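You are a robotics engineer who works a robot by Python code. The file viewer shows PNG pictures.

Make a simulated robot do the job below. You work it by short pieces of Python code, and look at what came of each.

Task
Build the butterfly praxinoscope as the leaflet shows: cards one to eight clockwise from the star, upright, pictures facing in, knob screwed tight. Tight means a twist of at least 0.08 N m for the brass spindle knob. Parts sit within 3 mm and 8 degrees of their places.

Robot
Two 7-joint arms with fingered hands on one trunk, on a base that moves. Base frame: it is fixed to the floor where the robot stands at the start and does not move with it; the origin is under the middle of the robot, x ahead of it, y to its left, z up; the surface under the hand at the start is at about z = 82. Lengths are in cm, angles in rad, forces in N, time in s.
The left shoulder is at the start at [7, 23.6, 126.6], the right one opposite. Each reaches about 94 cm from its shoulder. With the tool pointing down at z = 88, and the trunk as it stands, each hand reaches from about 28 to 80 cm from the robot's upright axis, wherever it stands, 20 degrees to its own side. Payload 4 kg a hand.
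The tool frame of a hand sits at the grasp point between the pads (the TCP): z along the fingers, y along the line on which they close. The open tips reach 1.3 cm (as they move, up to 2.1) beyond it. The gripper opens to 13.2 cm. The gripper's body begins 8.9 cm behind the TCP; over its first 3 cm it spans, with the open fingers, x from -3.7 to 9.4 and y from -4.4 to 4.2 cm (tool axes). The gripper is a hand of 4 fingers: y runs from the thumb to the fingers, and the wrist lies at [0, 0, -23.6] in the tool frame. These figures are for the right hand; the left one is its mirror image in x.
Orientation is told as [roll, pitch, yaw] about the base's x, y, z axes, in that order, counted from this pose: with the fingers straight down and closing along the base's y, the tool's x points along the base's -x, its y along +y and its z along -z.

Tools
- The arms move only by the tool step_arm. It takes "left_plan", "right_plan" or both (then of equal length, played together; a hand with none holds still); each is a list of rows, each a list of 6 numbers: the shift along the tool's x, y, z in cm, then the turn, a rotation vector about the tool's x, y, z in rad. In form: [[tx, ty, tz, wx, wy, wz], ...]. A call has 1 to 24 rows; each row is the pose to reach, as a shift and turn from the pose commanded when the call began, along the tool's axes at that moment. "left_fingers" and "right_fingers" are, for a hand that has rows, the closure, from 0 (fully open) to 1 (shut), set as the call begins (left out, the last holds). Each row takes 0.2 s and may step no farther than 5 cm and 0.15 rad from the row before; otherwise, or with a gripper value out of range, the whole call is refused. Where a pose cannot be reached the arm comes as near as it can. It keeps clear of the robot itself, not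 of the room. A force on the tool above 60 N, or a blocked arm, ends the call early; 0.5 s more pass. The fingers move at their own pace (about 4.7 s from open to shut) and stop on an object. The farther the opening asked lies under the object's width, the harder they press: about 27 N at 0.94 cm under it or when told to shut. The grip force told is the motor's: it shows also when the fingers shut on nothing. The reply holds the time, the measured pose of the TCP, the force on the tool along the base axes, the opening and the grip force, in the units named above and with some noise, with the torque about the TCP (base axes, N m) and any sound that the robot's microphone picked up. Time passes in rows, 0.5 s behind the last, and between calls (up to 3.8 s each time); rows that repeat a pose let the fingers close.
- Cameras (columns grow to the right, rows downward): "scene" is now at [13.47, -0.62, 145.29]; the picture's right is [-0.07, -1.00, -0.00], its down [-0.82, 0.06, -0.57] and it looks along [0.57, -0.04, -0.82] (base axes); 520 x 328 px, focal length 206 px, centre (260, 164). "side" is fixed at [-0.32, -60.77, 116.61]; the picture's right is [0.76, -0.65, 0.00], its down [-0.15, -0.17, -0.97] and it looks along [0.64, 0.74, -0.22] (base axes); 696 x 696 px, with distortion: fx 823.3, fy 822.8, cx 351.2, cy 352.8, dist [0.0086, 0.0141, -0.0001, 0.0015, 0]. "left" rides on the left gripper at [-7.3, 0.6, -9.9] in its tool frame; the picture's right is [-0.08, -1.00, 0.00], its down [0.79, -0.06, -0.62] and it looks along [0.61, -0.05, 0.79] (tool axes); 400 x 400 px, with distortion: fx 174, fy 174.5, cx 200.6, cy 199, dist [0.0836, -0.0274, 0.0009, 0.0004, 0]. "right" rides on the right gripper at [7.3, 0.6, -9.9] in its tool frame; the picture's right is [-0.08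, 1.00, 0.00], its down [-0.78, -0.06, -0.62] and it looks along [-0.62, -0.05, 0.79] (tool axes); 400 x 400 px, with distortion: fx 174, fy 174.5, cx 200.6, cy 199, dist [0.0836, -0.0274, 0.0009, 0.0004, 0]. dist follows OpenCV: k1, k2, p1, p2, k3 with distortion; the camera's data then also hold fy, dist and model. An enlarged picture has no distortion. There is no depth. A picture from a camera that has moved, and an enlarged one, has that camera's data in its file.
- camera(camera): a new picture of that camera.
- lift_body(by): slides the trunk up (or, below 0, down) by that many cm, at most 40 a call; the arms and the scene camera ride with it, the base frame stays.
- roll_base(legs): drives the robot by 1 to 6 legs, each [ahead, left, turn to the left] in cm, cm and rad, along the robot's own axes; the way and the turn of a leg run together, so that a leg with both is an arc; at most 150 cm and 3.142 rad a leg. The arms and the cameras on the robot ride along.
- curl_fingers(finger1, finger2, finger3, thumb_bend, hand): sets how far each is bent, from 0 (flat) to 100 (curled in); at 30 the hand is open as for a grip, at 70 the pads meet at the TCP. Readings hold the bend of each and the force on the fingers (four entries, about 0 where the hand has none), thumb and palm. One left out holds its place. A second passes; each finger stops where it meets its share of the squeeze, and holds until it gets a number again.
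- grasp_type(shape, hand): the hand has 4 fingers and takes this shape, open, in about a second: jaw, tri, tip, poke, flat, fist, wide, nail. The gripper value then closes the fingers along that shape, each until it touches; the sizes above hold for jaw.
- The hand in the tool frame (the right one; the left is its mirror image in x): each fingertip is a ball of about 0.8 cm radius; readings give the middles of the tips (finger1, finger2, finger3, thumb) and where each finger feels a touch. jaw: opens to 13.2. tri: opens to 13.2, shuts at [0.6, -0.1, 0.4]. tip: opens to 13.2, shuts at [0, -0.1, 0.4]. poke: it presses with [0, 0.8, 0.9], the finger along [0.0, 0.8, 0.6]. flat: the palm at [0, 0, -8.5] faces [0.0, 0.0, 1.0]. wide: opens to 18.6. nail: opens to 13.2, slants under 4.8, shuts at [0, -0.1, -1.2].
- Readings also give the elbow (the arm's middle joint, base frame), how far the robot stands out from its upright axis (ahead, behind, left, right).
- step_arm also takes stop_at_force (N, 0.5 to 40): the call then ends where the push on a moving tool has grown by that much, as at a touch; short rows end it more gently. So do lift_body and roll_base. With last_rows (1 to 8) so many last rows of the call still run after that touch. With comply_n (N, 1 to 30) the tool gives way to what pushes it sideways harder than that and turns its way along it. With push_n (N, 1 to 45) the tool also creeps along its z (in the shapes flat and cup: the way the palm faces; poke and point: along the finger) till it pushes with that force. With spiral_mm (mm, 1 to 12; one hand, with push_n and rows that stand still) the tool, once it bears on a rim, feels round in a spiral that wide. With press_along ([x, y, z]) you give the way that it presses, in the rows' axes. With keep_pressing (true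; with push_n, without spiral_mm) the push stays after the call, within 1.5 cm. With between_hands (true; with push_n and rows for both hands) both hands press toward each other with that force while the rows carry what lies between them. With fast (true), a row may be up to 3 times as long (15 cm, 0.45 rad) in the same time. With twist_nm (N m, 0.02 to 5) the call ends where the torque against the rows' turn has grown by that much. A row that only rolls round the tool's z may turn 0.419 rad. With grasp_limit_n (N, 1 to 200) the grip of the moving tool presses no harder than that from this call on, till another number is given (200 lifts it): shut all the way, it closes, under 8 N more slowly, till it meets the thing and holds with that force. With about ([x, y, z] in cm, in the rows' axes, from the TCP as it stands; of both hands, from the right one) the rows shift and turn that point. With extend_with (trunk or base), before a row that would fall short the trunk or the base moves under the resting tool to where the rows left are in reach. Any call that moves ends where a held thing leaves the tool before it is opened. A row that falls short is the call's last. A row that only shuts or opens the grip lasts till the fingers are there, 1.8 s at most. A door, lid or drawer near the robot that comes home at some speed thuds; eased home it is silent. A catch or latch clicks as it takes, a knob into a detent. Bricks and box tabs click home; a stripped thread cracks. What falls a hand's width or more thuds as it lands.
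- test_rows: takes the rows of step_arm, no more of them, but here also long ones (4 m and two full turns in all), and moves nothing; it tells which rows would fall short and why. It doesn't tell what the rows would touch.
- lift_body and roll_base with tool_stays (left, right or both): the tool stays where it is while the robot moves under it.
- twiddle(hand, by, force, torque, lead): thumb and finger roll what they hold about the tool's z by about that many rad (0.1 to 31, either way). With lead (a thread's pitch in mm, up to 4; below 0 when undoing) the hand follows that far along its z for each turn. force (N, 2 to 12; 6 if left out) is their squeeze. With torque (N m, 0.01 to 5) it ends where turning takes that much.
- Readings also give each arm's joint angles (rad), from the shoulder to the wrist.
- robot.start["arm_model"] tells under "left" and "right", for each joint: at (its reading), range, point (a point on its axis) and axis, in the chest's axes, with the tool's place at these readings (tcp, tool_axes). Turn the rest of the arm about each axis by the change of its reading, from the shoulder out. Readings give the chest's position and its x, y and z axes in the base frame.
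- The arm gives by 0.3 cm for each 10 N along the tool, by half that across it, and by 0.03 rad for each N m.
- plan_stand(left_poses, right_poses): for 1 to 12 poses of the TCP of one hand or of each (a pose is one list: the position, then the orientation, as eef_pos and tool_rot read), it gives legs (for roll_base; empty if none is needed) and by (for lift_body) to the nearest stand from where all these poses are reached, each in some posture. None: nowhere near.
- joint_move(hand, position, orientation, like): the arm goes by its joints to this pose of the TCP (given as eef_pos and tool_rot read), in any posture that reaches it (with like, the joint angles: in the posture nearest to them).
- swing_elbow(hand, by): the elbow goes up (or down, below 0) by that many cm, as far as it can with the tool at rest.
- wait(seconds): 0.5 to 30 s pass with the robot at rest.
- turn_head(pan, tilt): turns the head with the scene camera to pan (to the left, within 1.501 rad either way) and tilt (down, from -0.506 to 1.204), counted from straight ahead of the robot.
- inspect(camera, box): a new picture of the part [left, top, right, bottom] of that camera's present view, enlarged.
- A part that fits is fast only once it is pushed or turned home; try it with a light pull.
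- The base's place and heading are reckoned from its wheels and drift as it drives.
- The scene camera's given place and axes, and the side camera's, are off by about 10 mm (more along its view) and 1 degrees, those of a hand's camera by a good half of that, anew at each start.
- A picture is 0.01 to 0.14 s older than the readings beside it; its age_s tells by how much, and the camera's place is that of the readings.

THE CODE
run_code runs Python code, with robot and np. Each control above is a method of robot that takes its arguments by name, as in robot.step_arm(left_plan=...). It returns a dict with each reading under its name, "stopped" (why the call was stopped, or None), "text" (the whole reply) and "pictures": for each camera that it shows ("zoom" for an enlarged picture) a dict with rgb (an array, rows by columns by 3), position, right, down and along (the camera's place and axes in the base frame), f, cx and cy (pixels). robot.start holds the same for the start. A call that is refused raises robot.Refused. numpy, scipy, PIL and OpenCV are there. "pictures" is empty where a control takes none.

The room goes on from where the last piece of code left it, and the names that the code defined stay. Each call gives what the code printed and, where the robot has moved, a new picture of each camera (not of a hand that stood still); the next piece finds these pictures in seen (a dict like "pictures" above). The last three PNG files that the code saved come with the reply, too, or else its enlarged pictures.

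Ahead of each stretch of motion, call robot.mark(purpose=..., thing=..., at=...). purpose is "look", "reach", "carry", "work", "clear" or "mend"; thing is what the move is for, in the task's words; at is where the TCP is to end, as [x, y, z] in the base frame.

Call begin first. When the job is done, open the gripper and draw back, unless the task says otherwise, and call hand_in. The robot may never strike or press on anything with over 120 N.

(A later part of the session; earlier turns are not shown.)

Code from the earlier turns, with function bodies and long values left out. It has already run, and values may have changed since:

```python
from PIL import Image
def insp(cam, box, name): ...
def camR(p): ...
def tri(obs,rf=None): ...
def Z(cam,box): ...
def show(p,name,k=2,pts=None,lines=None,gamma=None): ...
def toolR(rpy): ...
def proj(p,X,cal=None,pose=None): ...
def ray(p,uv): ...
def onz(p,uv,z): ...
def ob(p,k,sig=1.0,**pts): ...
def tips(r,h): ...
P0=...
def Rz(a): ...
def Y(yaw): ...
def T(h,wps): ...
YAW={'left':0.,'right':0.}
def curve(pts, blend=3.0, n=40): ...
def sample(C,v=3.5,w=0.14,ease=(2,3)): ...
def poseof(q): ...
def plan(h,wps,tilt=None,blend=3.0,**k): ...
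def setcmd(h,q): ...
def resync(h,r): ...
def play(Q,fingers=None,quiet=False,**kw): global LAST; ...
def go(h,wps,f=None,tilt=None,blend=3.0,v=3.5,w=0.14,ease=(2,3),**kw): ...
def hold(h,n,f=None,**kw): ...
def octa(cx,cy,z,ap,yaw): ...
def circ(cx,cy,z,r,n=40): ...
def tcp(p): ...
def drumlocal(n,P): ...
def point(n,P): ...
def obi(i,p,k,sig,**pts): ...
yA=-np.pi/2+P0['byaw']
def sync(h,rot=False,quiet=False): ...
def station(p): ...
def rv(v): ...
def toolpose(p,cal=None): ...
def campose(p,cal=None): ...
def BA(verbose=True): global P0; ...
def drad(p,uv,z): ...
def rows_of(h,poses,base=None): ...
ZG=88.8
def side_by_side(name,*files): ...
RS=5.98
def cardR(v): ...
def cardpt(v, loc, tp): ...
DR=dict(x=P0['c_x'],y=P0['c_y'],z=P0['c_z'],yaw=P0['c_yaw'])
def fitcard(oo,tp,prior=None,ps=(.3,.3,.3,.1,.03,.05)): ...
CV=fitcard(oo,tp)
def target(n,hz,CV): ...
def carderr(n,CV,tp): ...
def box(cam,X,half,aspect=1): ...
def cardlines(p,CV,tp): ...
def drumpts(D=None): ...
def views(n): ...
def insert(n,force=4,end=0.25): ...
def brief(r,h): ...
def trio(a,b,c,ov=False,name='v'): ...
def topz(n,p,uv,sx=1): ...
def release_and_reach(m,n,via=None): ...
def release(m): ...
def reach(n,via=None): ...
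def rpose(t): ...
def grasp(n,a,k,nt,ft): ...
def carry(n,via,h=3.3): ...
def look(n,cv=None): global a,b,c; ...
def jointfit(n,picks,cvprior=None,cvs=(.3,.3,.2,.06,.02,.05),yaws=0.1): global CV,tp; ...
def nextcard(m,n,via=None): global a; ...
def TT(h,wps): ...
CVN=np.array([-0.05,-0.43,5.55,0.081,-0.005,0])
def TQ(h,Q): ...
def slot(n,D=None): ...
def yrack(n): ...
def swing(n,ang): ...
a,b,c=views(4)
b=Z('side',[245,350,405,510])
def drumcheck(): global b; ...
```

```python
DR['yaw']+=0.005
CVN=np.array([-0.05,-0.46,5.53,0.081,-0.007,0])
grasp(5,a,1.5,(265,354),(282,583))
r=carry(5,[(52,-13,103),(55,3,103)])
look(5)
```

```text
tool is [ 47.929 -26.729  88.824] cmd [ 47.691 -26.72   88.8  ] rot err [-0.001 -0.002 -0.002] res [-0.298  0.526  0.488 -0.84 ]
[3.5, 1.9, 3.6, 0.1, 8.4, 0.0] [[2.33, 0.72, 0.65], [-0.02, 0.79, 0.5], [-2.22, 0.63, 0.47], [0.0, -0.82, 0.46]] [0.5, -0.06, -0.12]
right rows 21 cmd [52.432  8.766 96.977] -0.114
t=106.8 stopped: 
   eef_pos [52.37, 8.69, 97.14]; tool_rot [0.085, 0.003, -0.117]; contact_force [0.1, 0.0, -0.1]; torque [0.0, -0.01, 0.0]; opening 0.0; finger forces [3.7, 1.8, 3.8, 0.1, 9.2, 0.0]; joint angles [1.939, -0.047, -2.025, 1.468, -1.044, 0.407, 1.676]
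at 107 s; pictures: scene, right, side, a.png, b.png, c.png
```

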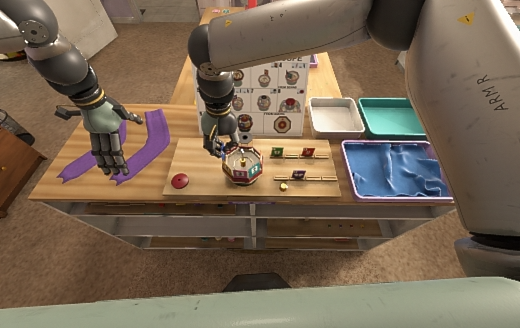

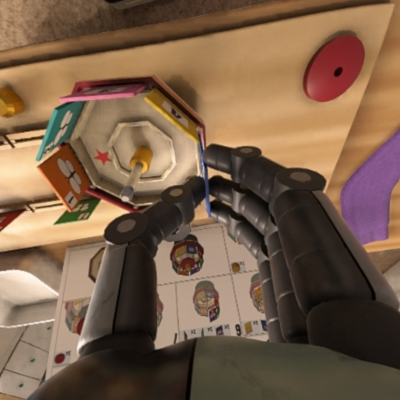

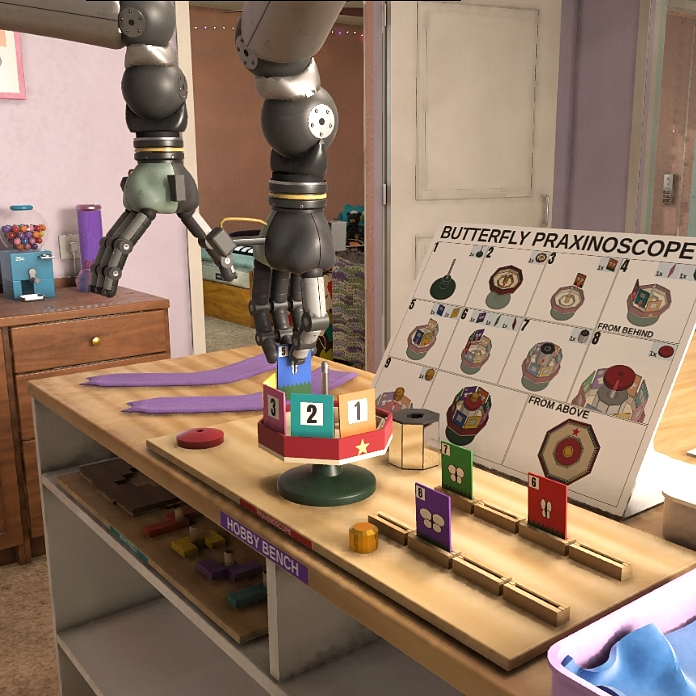

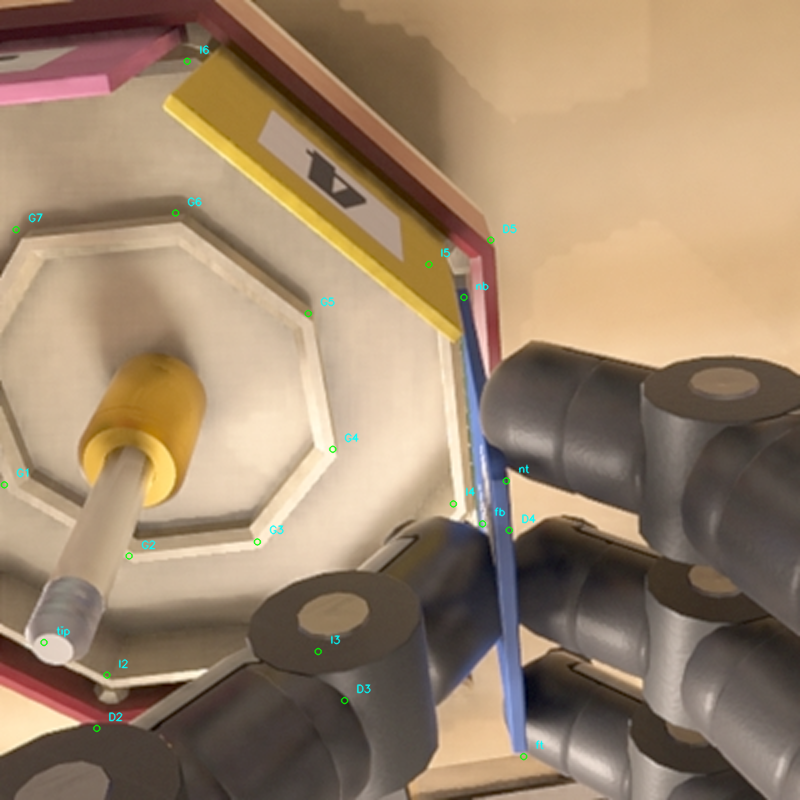

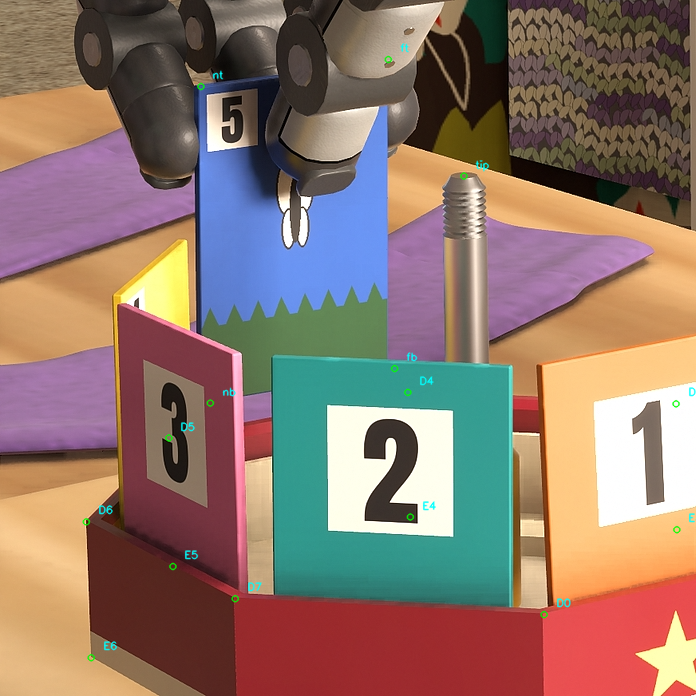

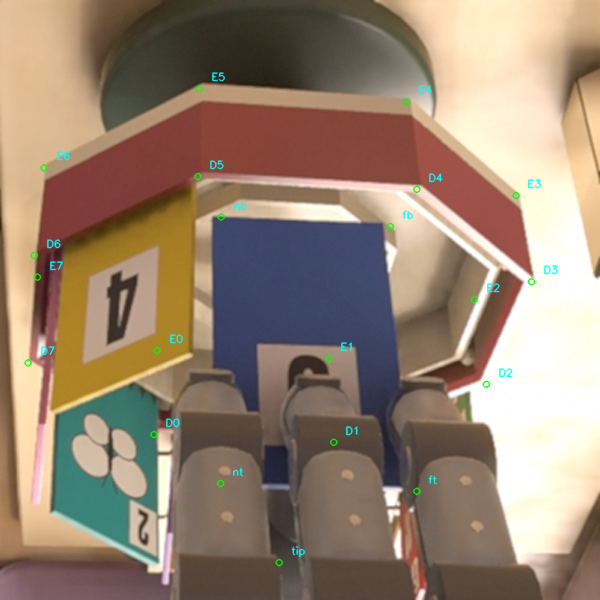

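```python
ok=jointfit(5,[(a,2,dict(G6=(182,222),G7=(23,238),G5=(312,319),G4=(337,454),G3=(263,545),G2=(135,559),I2=(112,682),tip=(54,648),nb=(461,290),nt=(498,476),ft=(518,752),D5=(495,248))),
 (b,1,dict(nt=(198,85),D6=(87,524),D7=(235,600),D0=(543,614),E6=(91,658))),
 (c,1.5,dict(nb=(212,216),fb=(383,224),D5=(199,175),D4=(419,188),D3=(533,281),D6=(35,255)))])
if ok:
    r=insert(5); a,b,c=views(5); trio(a,b,c)
```

```text
tool off [-0.111 -0.053  0.056  0.001  0.004 -0.003] card [ 0.062 -0.457  5.563  0.068  0.003 -0.006] drum {'x': 51.756, 'y': 2.803, 'z': 88.128, 'yaw': 1.456} left [-0.024 -0.006 -0.049]
rms 0.60 [('sideD6', array([-0.8, -2. ]))]
bottom: along 0.240 out -0.047 height 3.324 turn [-0.014  0.015 -0.004]
right rows 10 cmd [52.493  8.816 93.96 ] -0.115
t=109.3 stopped: 
   eef_pos [52.47, 8.85, 94.21]; tool_rot [0.068, -0.011, -0.117]; contact_force [0.3, 0.1, 1.5]; torque [0.01, 0.0, 0.02]; opening 0.0; finger forces [4.0, 1.8, 4.5, 0.1, 9.9, 0.0]; joint angles [1.888, -0.077, -2.054, 1.442, -1.031, 0.354, 1.674]
at 109 s; pictures: scene, right, side, v.png
```

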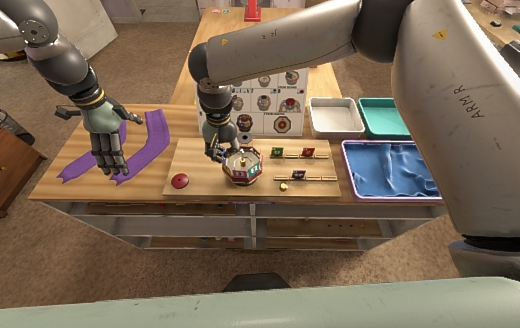

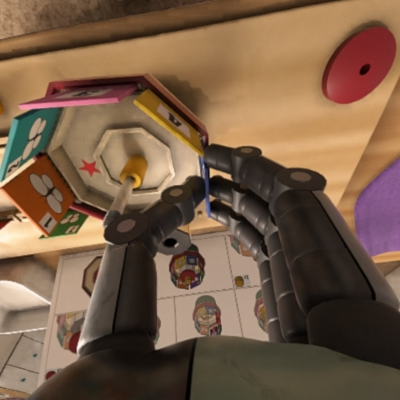

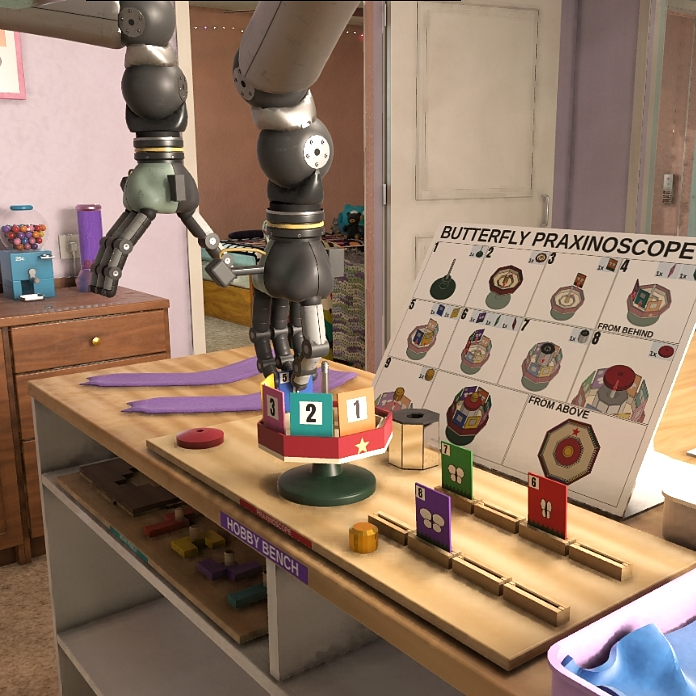

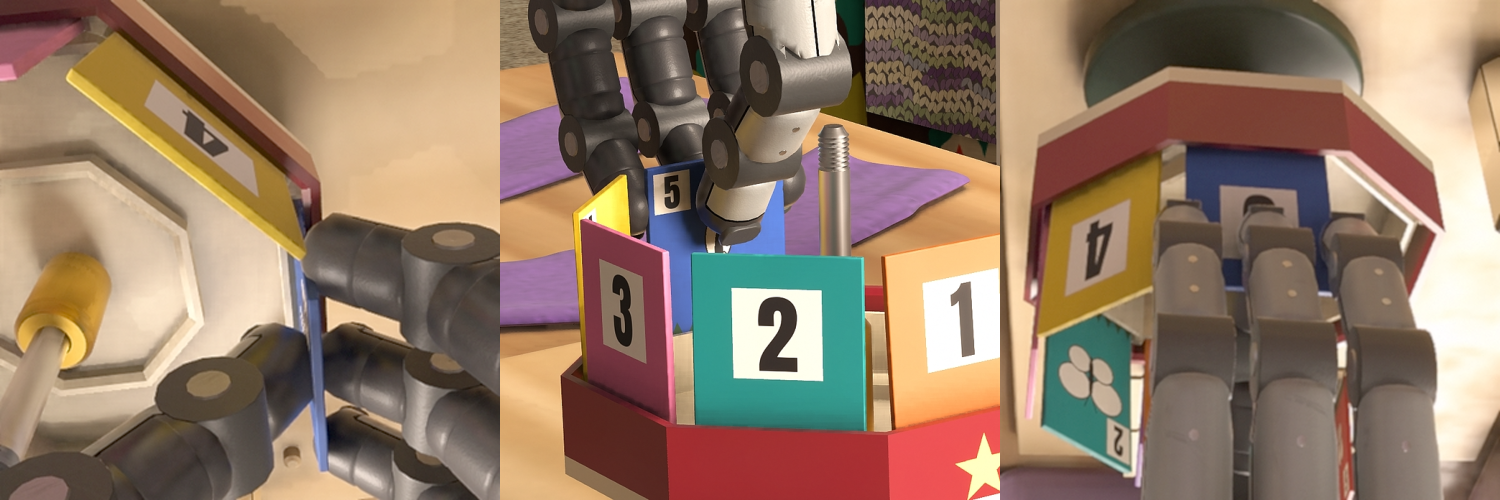

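```python
hh=topz(5,b,np.array([146,167])*696/500); print(hh); assert abs(hh[0]-0.5)<0.15
DR['yaw']-=0.007
nextcard(5,6,via=[(55.5,-8,100.5,-1.0)]); drumcheck()
```

```text
(np.float64(0.4686935462899724), np.float64(0.04074545290290102))
opening 1.56 [-0.1, 0.0, -0.1] [0.0, 0.0, 0.0, 0.1, 0.0, 0.1] 110.7
right rows 18 cmd [ 57.557 -20.526  88.8  ] -1.628
t=114.8 stopped: 
   eef_pos [57.77, -20.6, 89.05]; tool_rot [0.004, 0.001, -1.627]; contact_force [0.6, -1.1, -0.3]; torque [0.0, -0.04, 0.0]; opening 1.91; finger forces [0.1, 0.2, 0.0, 0.0, 0.1, 0.1]; joint angles [1.759, 0.539, -2.073, 1.546, -1.164, 0.166, 2.627]
[ 57.737 -20.373  88.928]
at 115 s; pictures: scene, right, side, a.png, b.png
```

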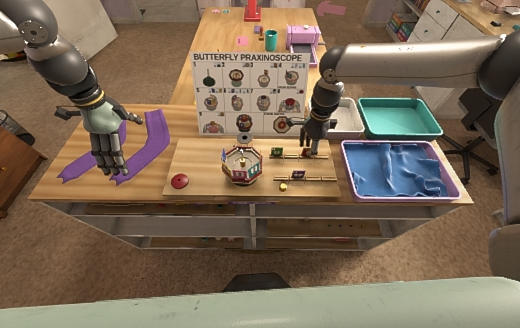

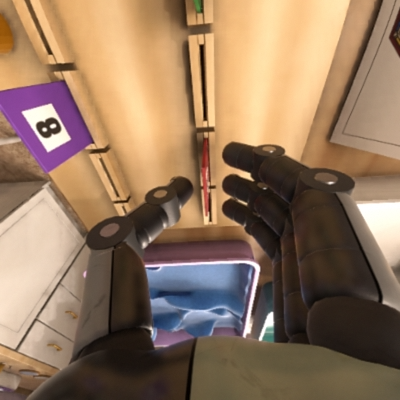

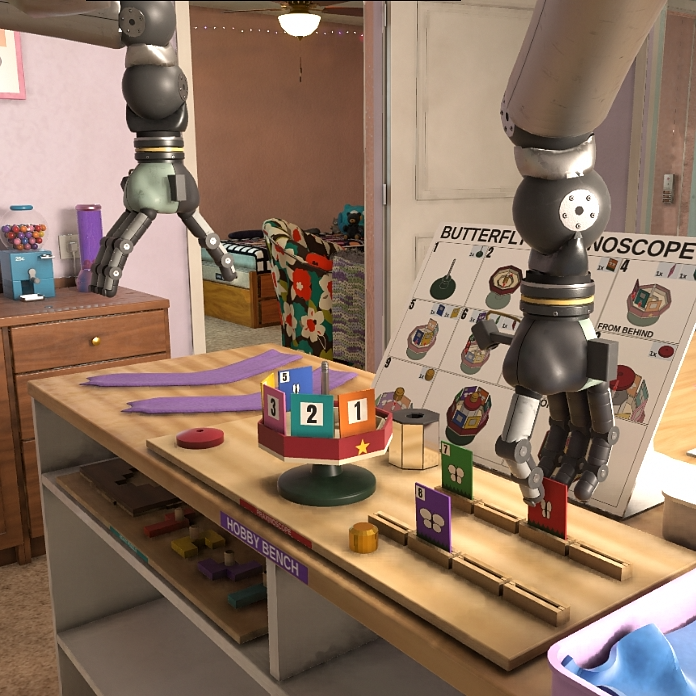

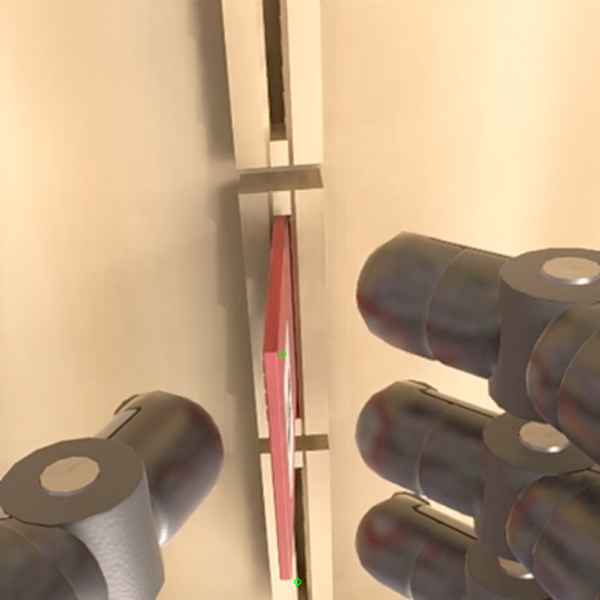

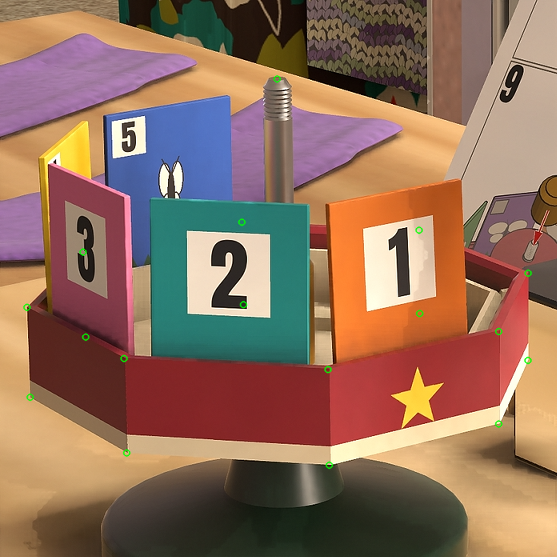

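```python
DR['yaw']+=0.006
CVN=np.array([0.0,-0.46,5.58,0.078,-0.003,0])
grasp(6,a,1.5,(270,351),(285,579))
r=carry(6,[(57.3,-10,102.5),(57,1,102.5)])
look(6)
```

```text
tool is [ 57.737 -20.523  88.912] cmd [ 57.557 -20.526  88.8  ] rot err [-0.003  0.001 -0.002] res [-0.632  0.292  0.839 -0.407]
[2.7, 1.2, 2.9, 0.0, 6.6, 0.0] [[2.3, 0.72, 0.61], [-0.01, 0.66, 0.47], [-2.3, 0.67, 0.62], [-0.06, -0.83, 0.34]] [-0.17, 0.13, 0.21]
right rows 18 cmd [56.473  6.518 97.027] -0.901
t=120.2 stopped: 
   eef_pos [56.28, 6.49, 96.97]; tool_rot [0.083, -0.001, -0.9]; contact_force [0.0, 0.3, -0.5]; torque [0.0, 0.0, -0.03]; opening 0.0; finger forces [4.1, 1.6, 4.3, 0.0, 9.9, 0.1]; joint angles [1.902, -0.035, -2.018, 1.379, -1.114, 0.347, 2.346]
at 120 s; pictures: scene, right, side, a.png, b.png, c.png
```

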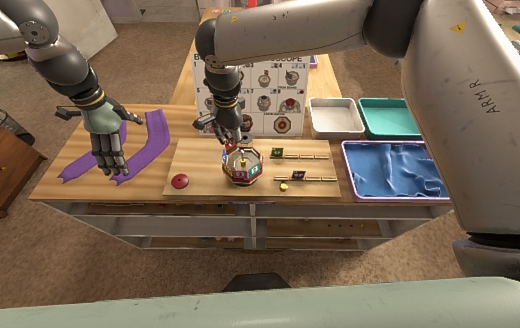

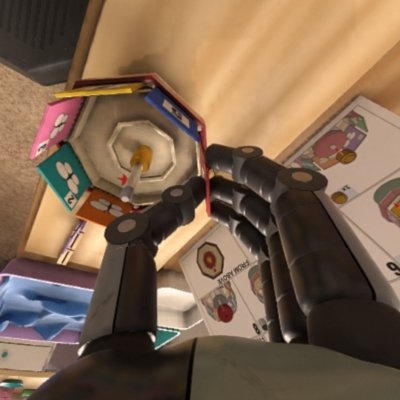

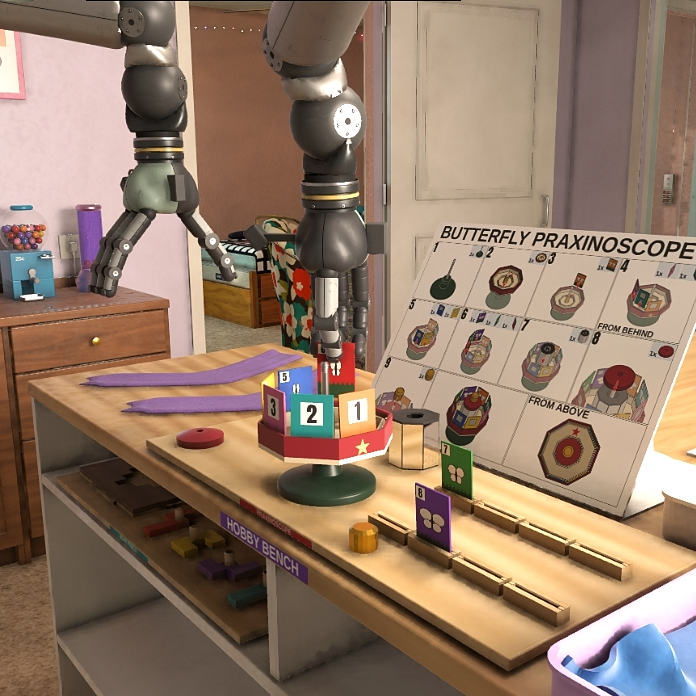

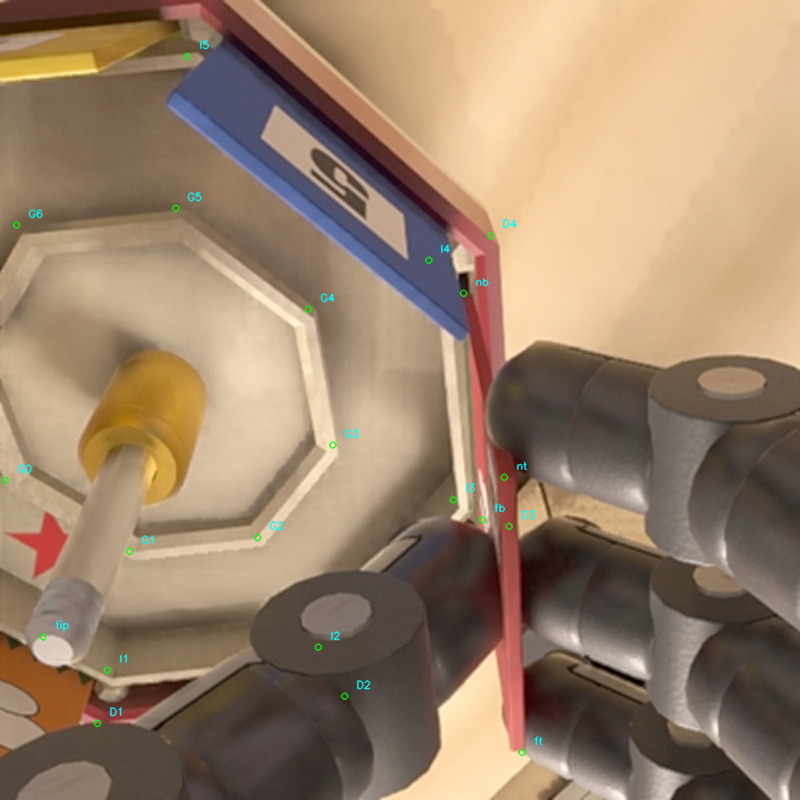

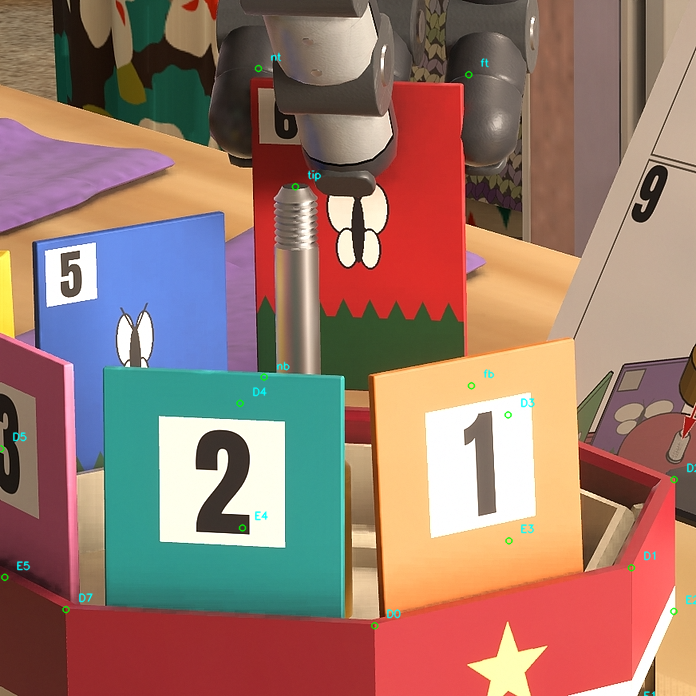

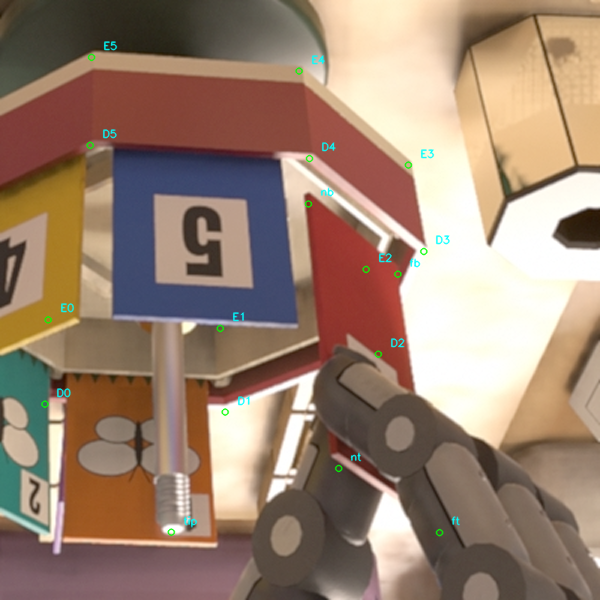

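```python
ok=jointfit(6,[(a,2,dict(G5=(184,218),G6=(24,234),G4=(314,316),G3=(339,452),G2=(265,544),G1=(137,558),I1=(114,680),tip=(53,650),nb=(468,293),nt=(508,472),ft=(517,750),D4=(498,244))),
 (b,1,dict(nt=(251,78),ft=(462,84),D7=(66,610),D0=(375,626),D1=(632,568),D2=(674,480))),
 (c,1.5,dict(nb=(306,194),D5=(90,141),D4=(310,153),D3=(425,246),tip=(172,528)))])
if ok:
    r=insert(6); a,b,c=views(6); trio(a,b,c)
```

```text
tool off [-0.157  0.005 -0.109  0.002 -0.    -0.003] card [-0.03  -0.444  5.631  0.073 -0.011  0.023] drum {'x': 51.756, 'y': 2.807, 'z': 88.128, 'yaw': 1.456} left [-0.004  0.001 -0.003]
rms 0.39 []
bottom: along 0.070 out -0.095 height 3.142 turn [-0.006 -0.006  0.027]
right rows 9 cmd [56.481  6.519 94.026] -0.9
t=122.3 stopped: 
   eef_pos [56.5, 6.49, 94.39]; tool_rot [0.076, 0.003, -0.877]; contact_force [0.0, -0.2, 2.1]; torque [0.01, 0.0, 0.0]; opening 0.0; finger forces [4.3, 1.6, 4.5, 0.0, 10.4, 0.1]; joint angles [1.85, -0.049, -2.042, 1.344, -1.089, 0.328, 2.306]
at 122 s; pictures: scene, right, side, v.png
```

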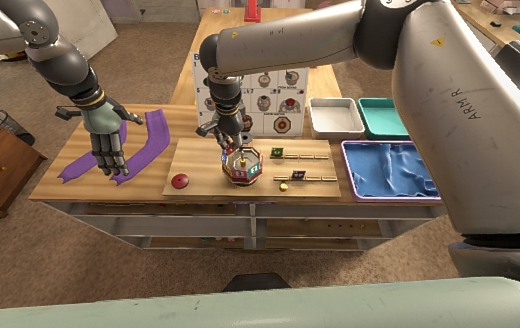

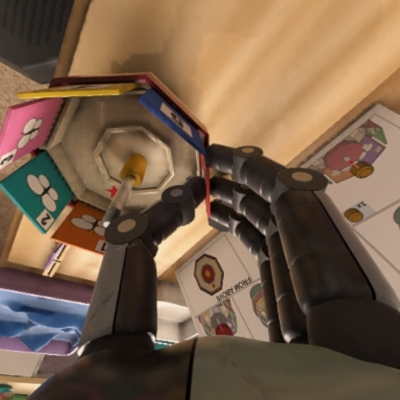

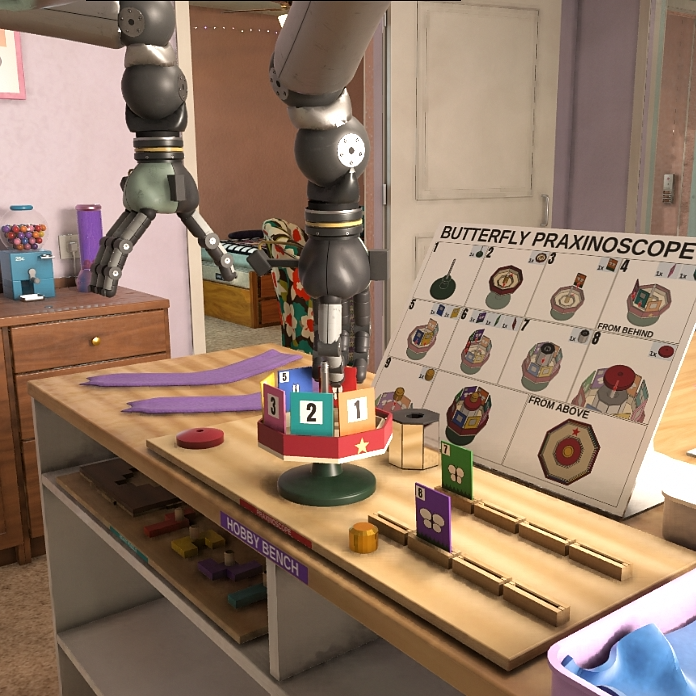

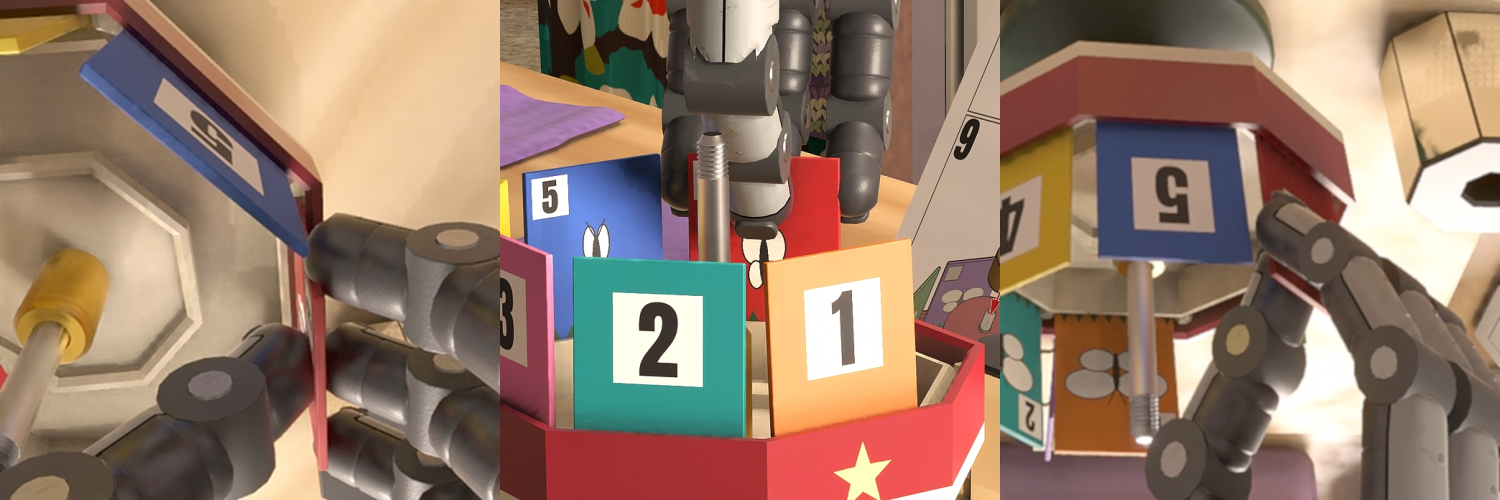

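```python
hh=topz(6,b,np.array([339,158])*696/500,-1); print(hh); assert abs(hh[0]-0.5)<0.15
r=swing(6,np.pi/2); assert not r['stopped']
DR['yaw']-=0.004
nextcard(6,7,via=[(57,-7.5,100.5,-1.4)]); drumcheck()
```

```text
(np.float64(0.4278728909275342), np.float64(0.042728167441979055))
right rows 16 cmd [48.044  7.532 94.106] 0.671
t=127.1 stopped: 
   eef_pos [48.03, 7.48, 94.26]; tool_rot [0.068, 0.011, 0.695]; contact_force [0.0, 0.2, 1.8]; torque [0.0, 0.02, 0.0]; opening 0.0; finger forces [4.5, 1.7, 3.8, 0.0, 9.8, 0.0]; joint angles [2.044, -0.106, -2.213, 1.614, -0.796, 0.482, 1.061]
opening 1.59 [-0.5, 0.6, 0.5] [0.1, 0.0, 0.0, 0.1, 0.0, 0.0] 128.5
right rows 24 cmd [58.237 -9.377 88.8  ] -1.628
t=133.7 stopped: 
   eef_pos [58.47, -9.37, 88.96]; tool_rot [0.005, -0.007, -1.622]; contact_force [-0.4, 0.1, 0.1]; torque [0.02, 0.02, 0.02]; opening 2.0; finger forces [0.0, 0.0, 0.0, 0.0, 0.0, 0.0]; joint angles [1.744, 0.265, -2.063, 1.426, -1.152, 0.216, 2.791]
[58.46  -9.277 88.992]
at 134 s; pictures: scene, right, side, a.png, b.png
```

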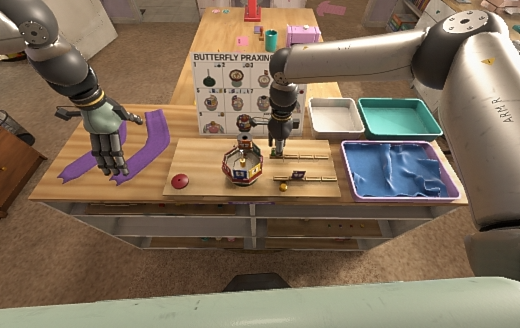

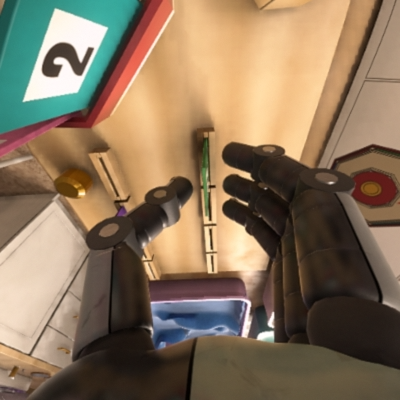

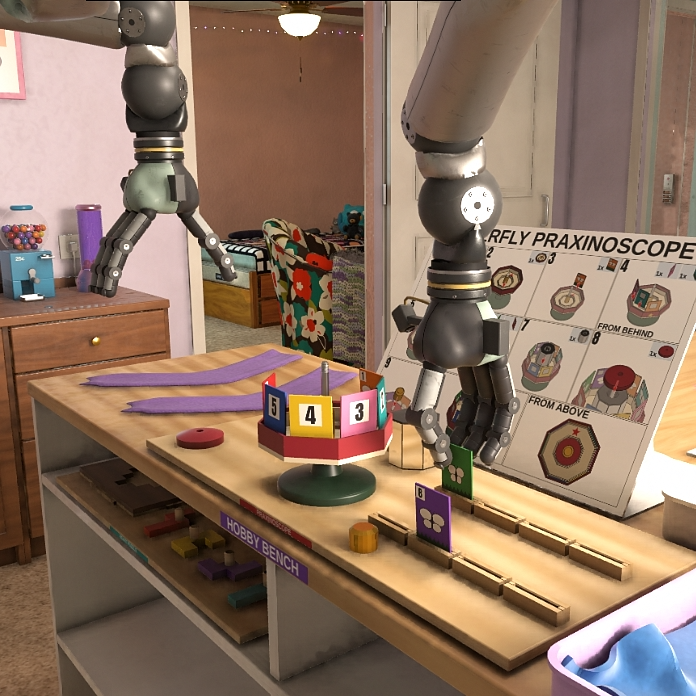

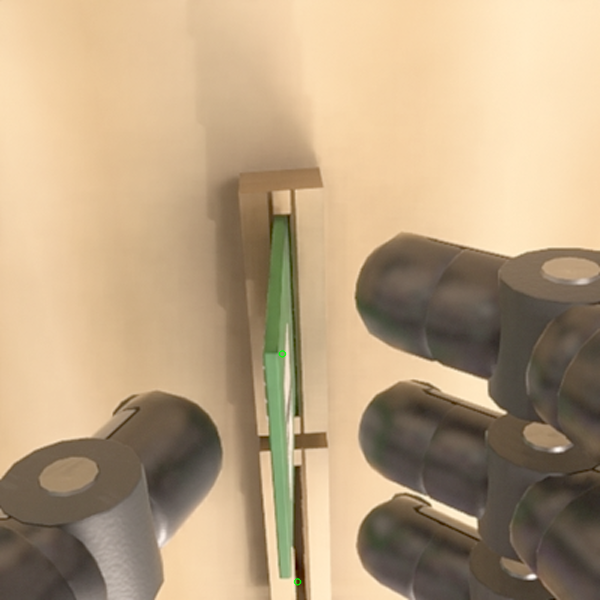

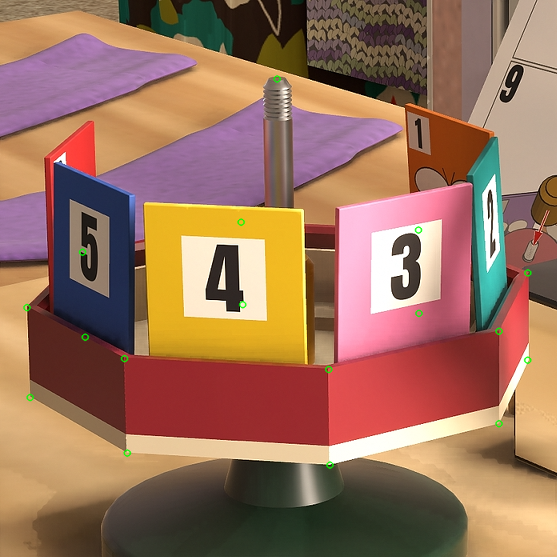

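```python
CVN=np.array([0.0,-0.45,5.65,0.076,-0.005,0])
grasp(7,a,1.5,(271,351),(285,577))
r=carry(7,[(58.2,-8.7,103),(55.3,3,103)])
look(7)
```

```text
tool is [58.411 -9.385 88.921] cmd [58.237 -9.377 88.8  ] rot err [-0.005 -0.007 -0.007] res [-0.508  0.08   0.661 -0.049]
[4.2, 2.2, 2.9, 0.0, 8.7, 0.1] [[2.3, 0.72, 0.57], [-0.01, 0.65, 0.49], [-2.29, 0.66, 0.47], [-0.03, -0.76, 0.26]] [0.28, 0.51, -0.1]
right rows 19 cmd [52.495  8.761 97.096] -0.119
t=139.5 stopped: 
   eef_pos [52.57, 8.78, 97.22]; tool_rot [0.083, 0.009, -0.125]; contact_force [0.0, 0.4, -1.0]; torque [0.02, 0.0, 0.0]; opening 0.01; finger forces [2.5, 1.4, 2.8, 0.0, 6.7, 0.0]; joint angles [1.953, -0.058, -2.051, 1.461, -1.018, 0.429, 1.691]
at 140 s; pictures: scene, right, side, a.png, b.png, c.png
```

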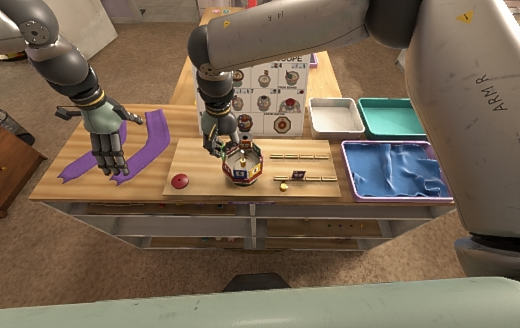

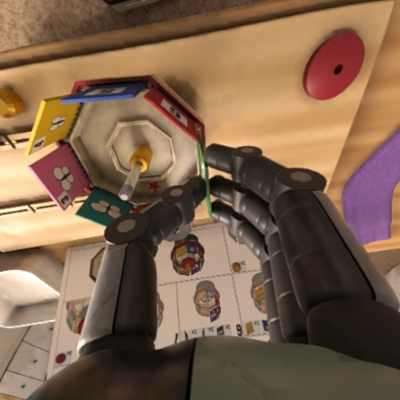

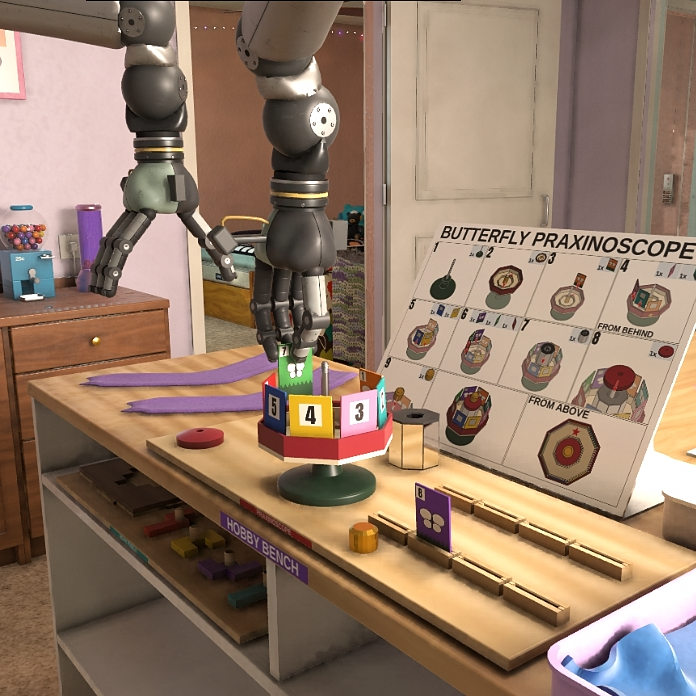

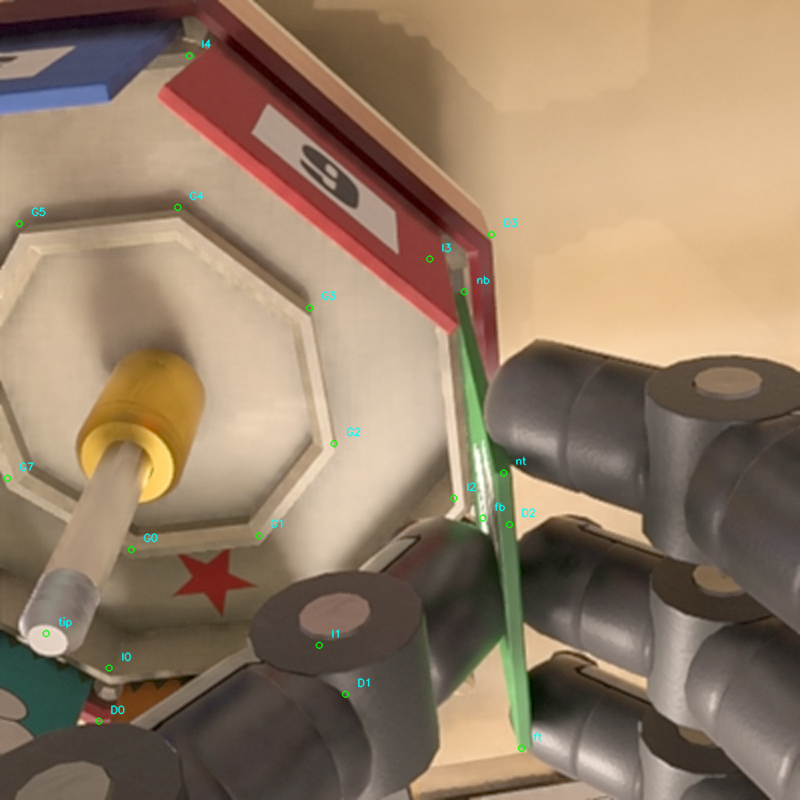

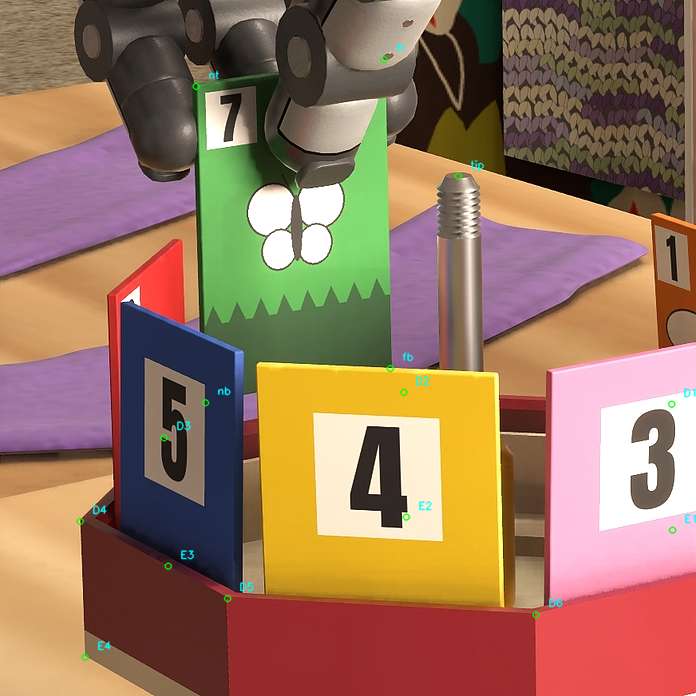

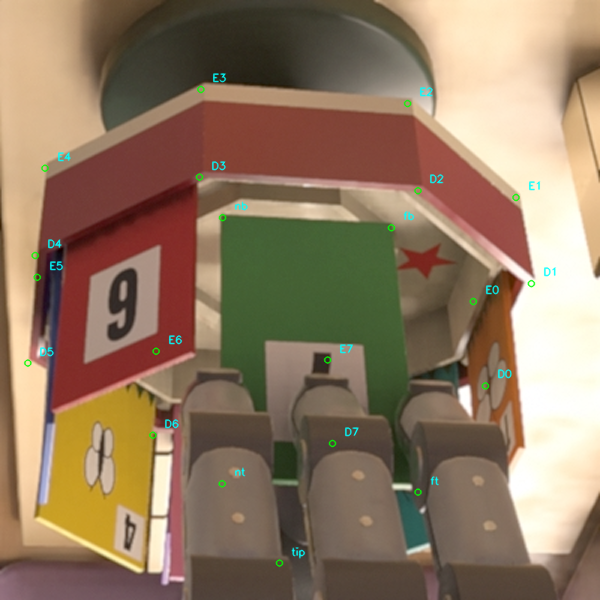

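```python
ok=jointfit(7,[(a,2,dict(G4=(181,217),G5=(22,232),G3=(311,315),G2=(335,449),G1=(261,540),G0=(133,553),I0=(110,674),tip=(47,639),nb=(460,290),nt=(503,471),ft=(524,747),D3=(492,241))),
 (b,1,dict(nt=(197,84),D4=(81,523),D5=(228,599),D6=(536,615),E4=(85,658))),
 (c,1.5,dict(nb=(222,215),fb=(394,224),D3=(201,175),D2=(421,188),D1=(533,281),D4=(36,255)))])
if ok:
    r=insert(7); a,b,c=views(7); trio(a,b,c)
```

```text
tool off [-0.019 -0.003  0.014  0.002  0.009 -0.004] card [-0.007 -0.464  5.663  0.08  -0.004 -0.013] drum {'x': 51.758, 'y': 2.806, 'z': 88.128, 'yaw': 3.023} left [-0.047  0.001 -0.053]
rms 0.69 []
bottom: along 0.069 out -0.009 height 3.300 turn [ 0.003  0.01  -0.009]
right rows 10 cmd [52.489  8.75  94.06 ] -0.119
t=141.9 stopped: 
   eef_pos [52.51, 8.87, 94.25]; tool_rot [0.082, 0.003, -0.124]; contact_force [0.4, 0.3, 0.5]; torque [-0.01, 0.01, -0.03]; opening 0.01; finger forces [2.7, 2.3, 2.6, 0.0, 7.2, 0.0]; joint angles [1.913, -0.075, -2.091, 1.456, -0.972, 0.387, 1.703]
at 142 s; pictures: scene, right, side, v.png
```

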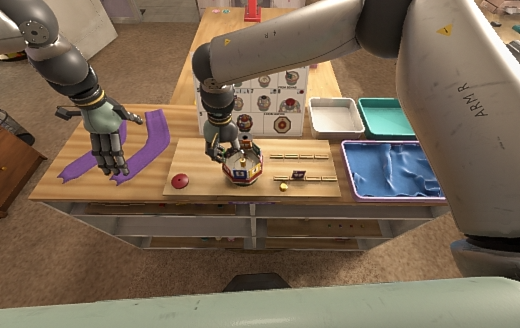

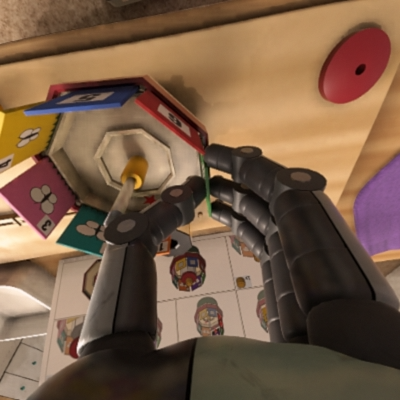

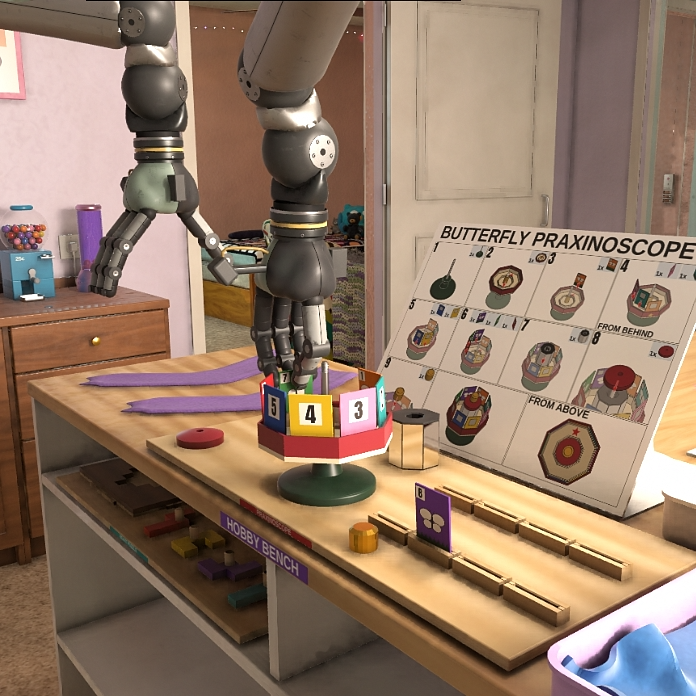

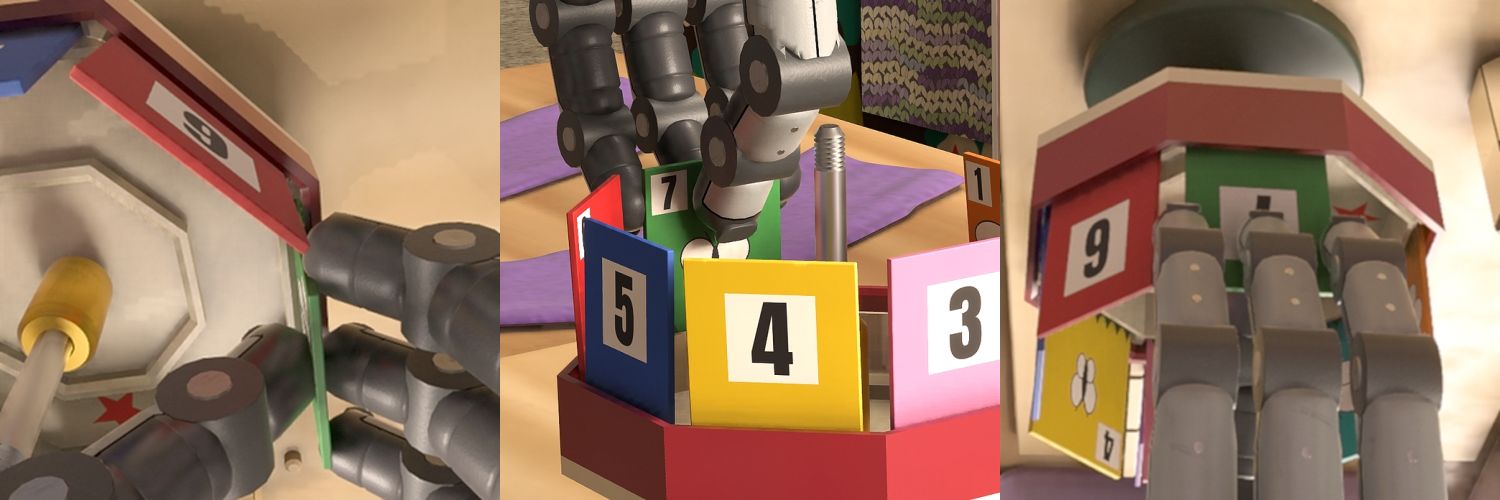

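```python
hh=topz(7,b,np.array([143,168])*696/500); print(hh); assert abs(hh[0]-0.5)<0.15
nextcard(7,8,via=[(49.5,-8.5,100.5,-1.2)]); drumcheck()
```

```text
(np.float64(0.4349984906400861), np.float64(0.030933845898374134))
opening 1.8 [0.1, -0.2, 0.3] [0.1, 0.0, 0.0, 0.0, 0.1, 0.0] 143.3
right rows 18 cmd [ 48.367 -15.57   88.8  ] -1.628
t=147.3 stopped: 
   eef_pos [48.46, -15.66, 88.69]; tool_rot [0.006, 0.004, -1.626]; contact_force [-0.4, -0.6, -0.3]; torque [-0.01, -0.02, 0.02]; opening 2.22; finger forces [0.0, 0.1, 0.0, 0.0, 0.0, 0.0]; joint angles [1.794, 0.555, -2.08, 1.911, -1.136, 0.045, 2.946]
[ 48.436 -15.633  88.724]
at 147 s; pictures: scene, right, side, a.png, b.png
```

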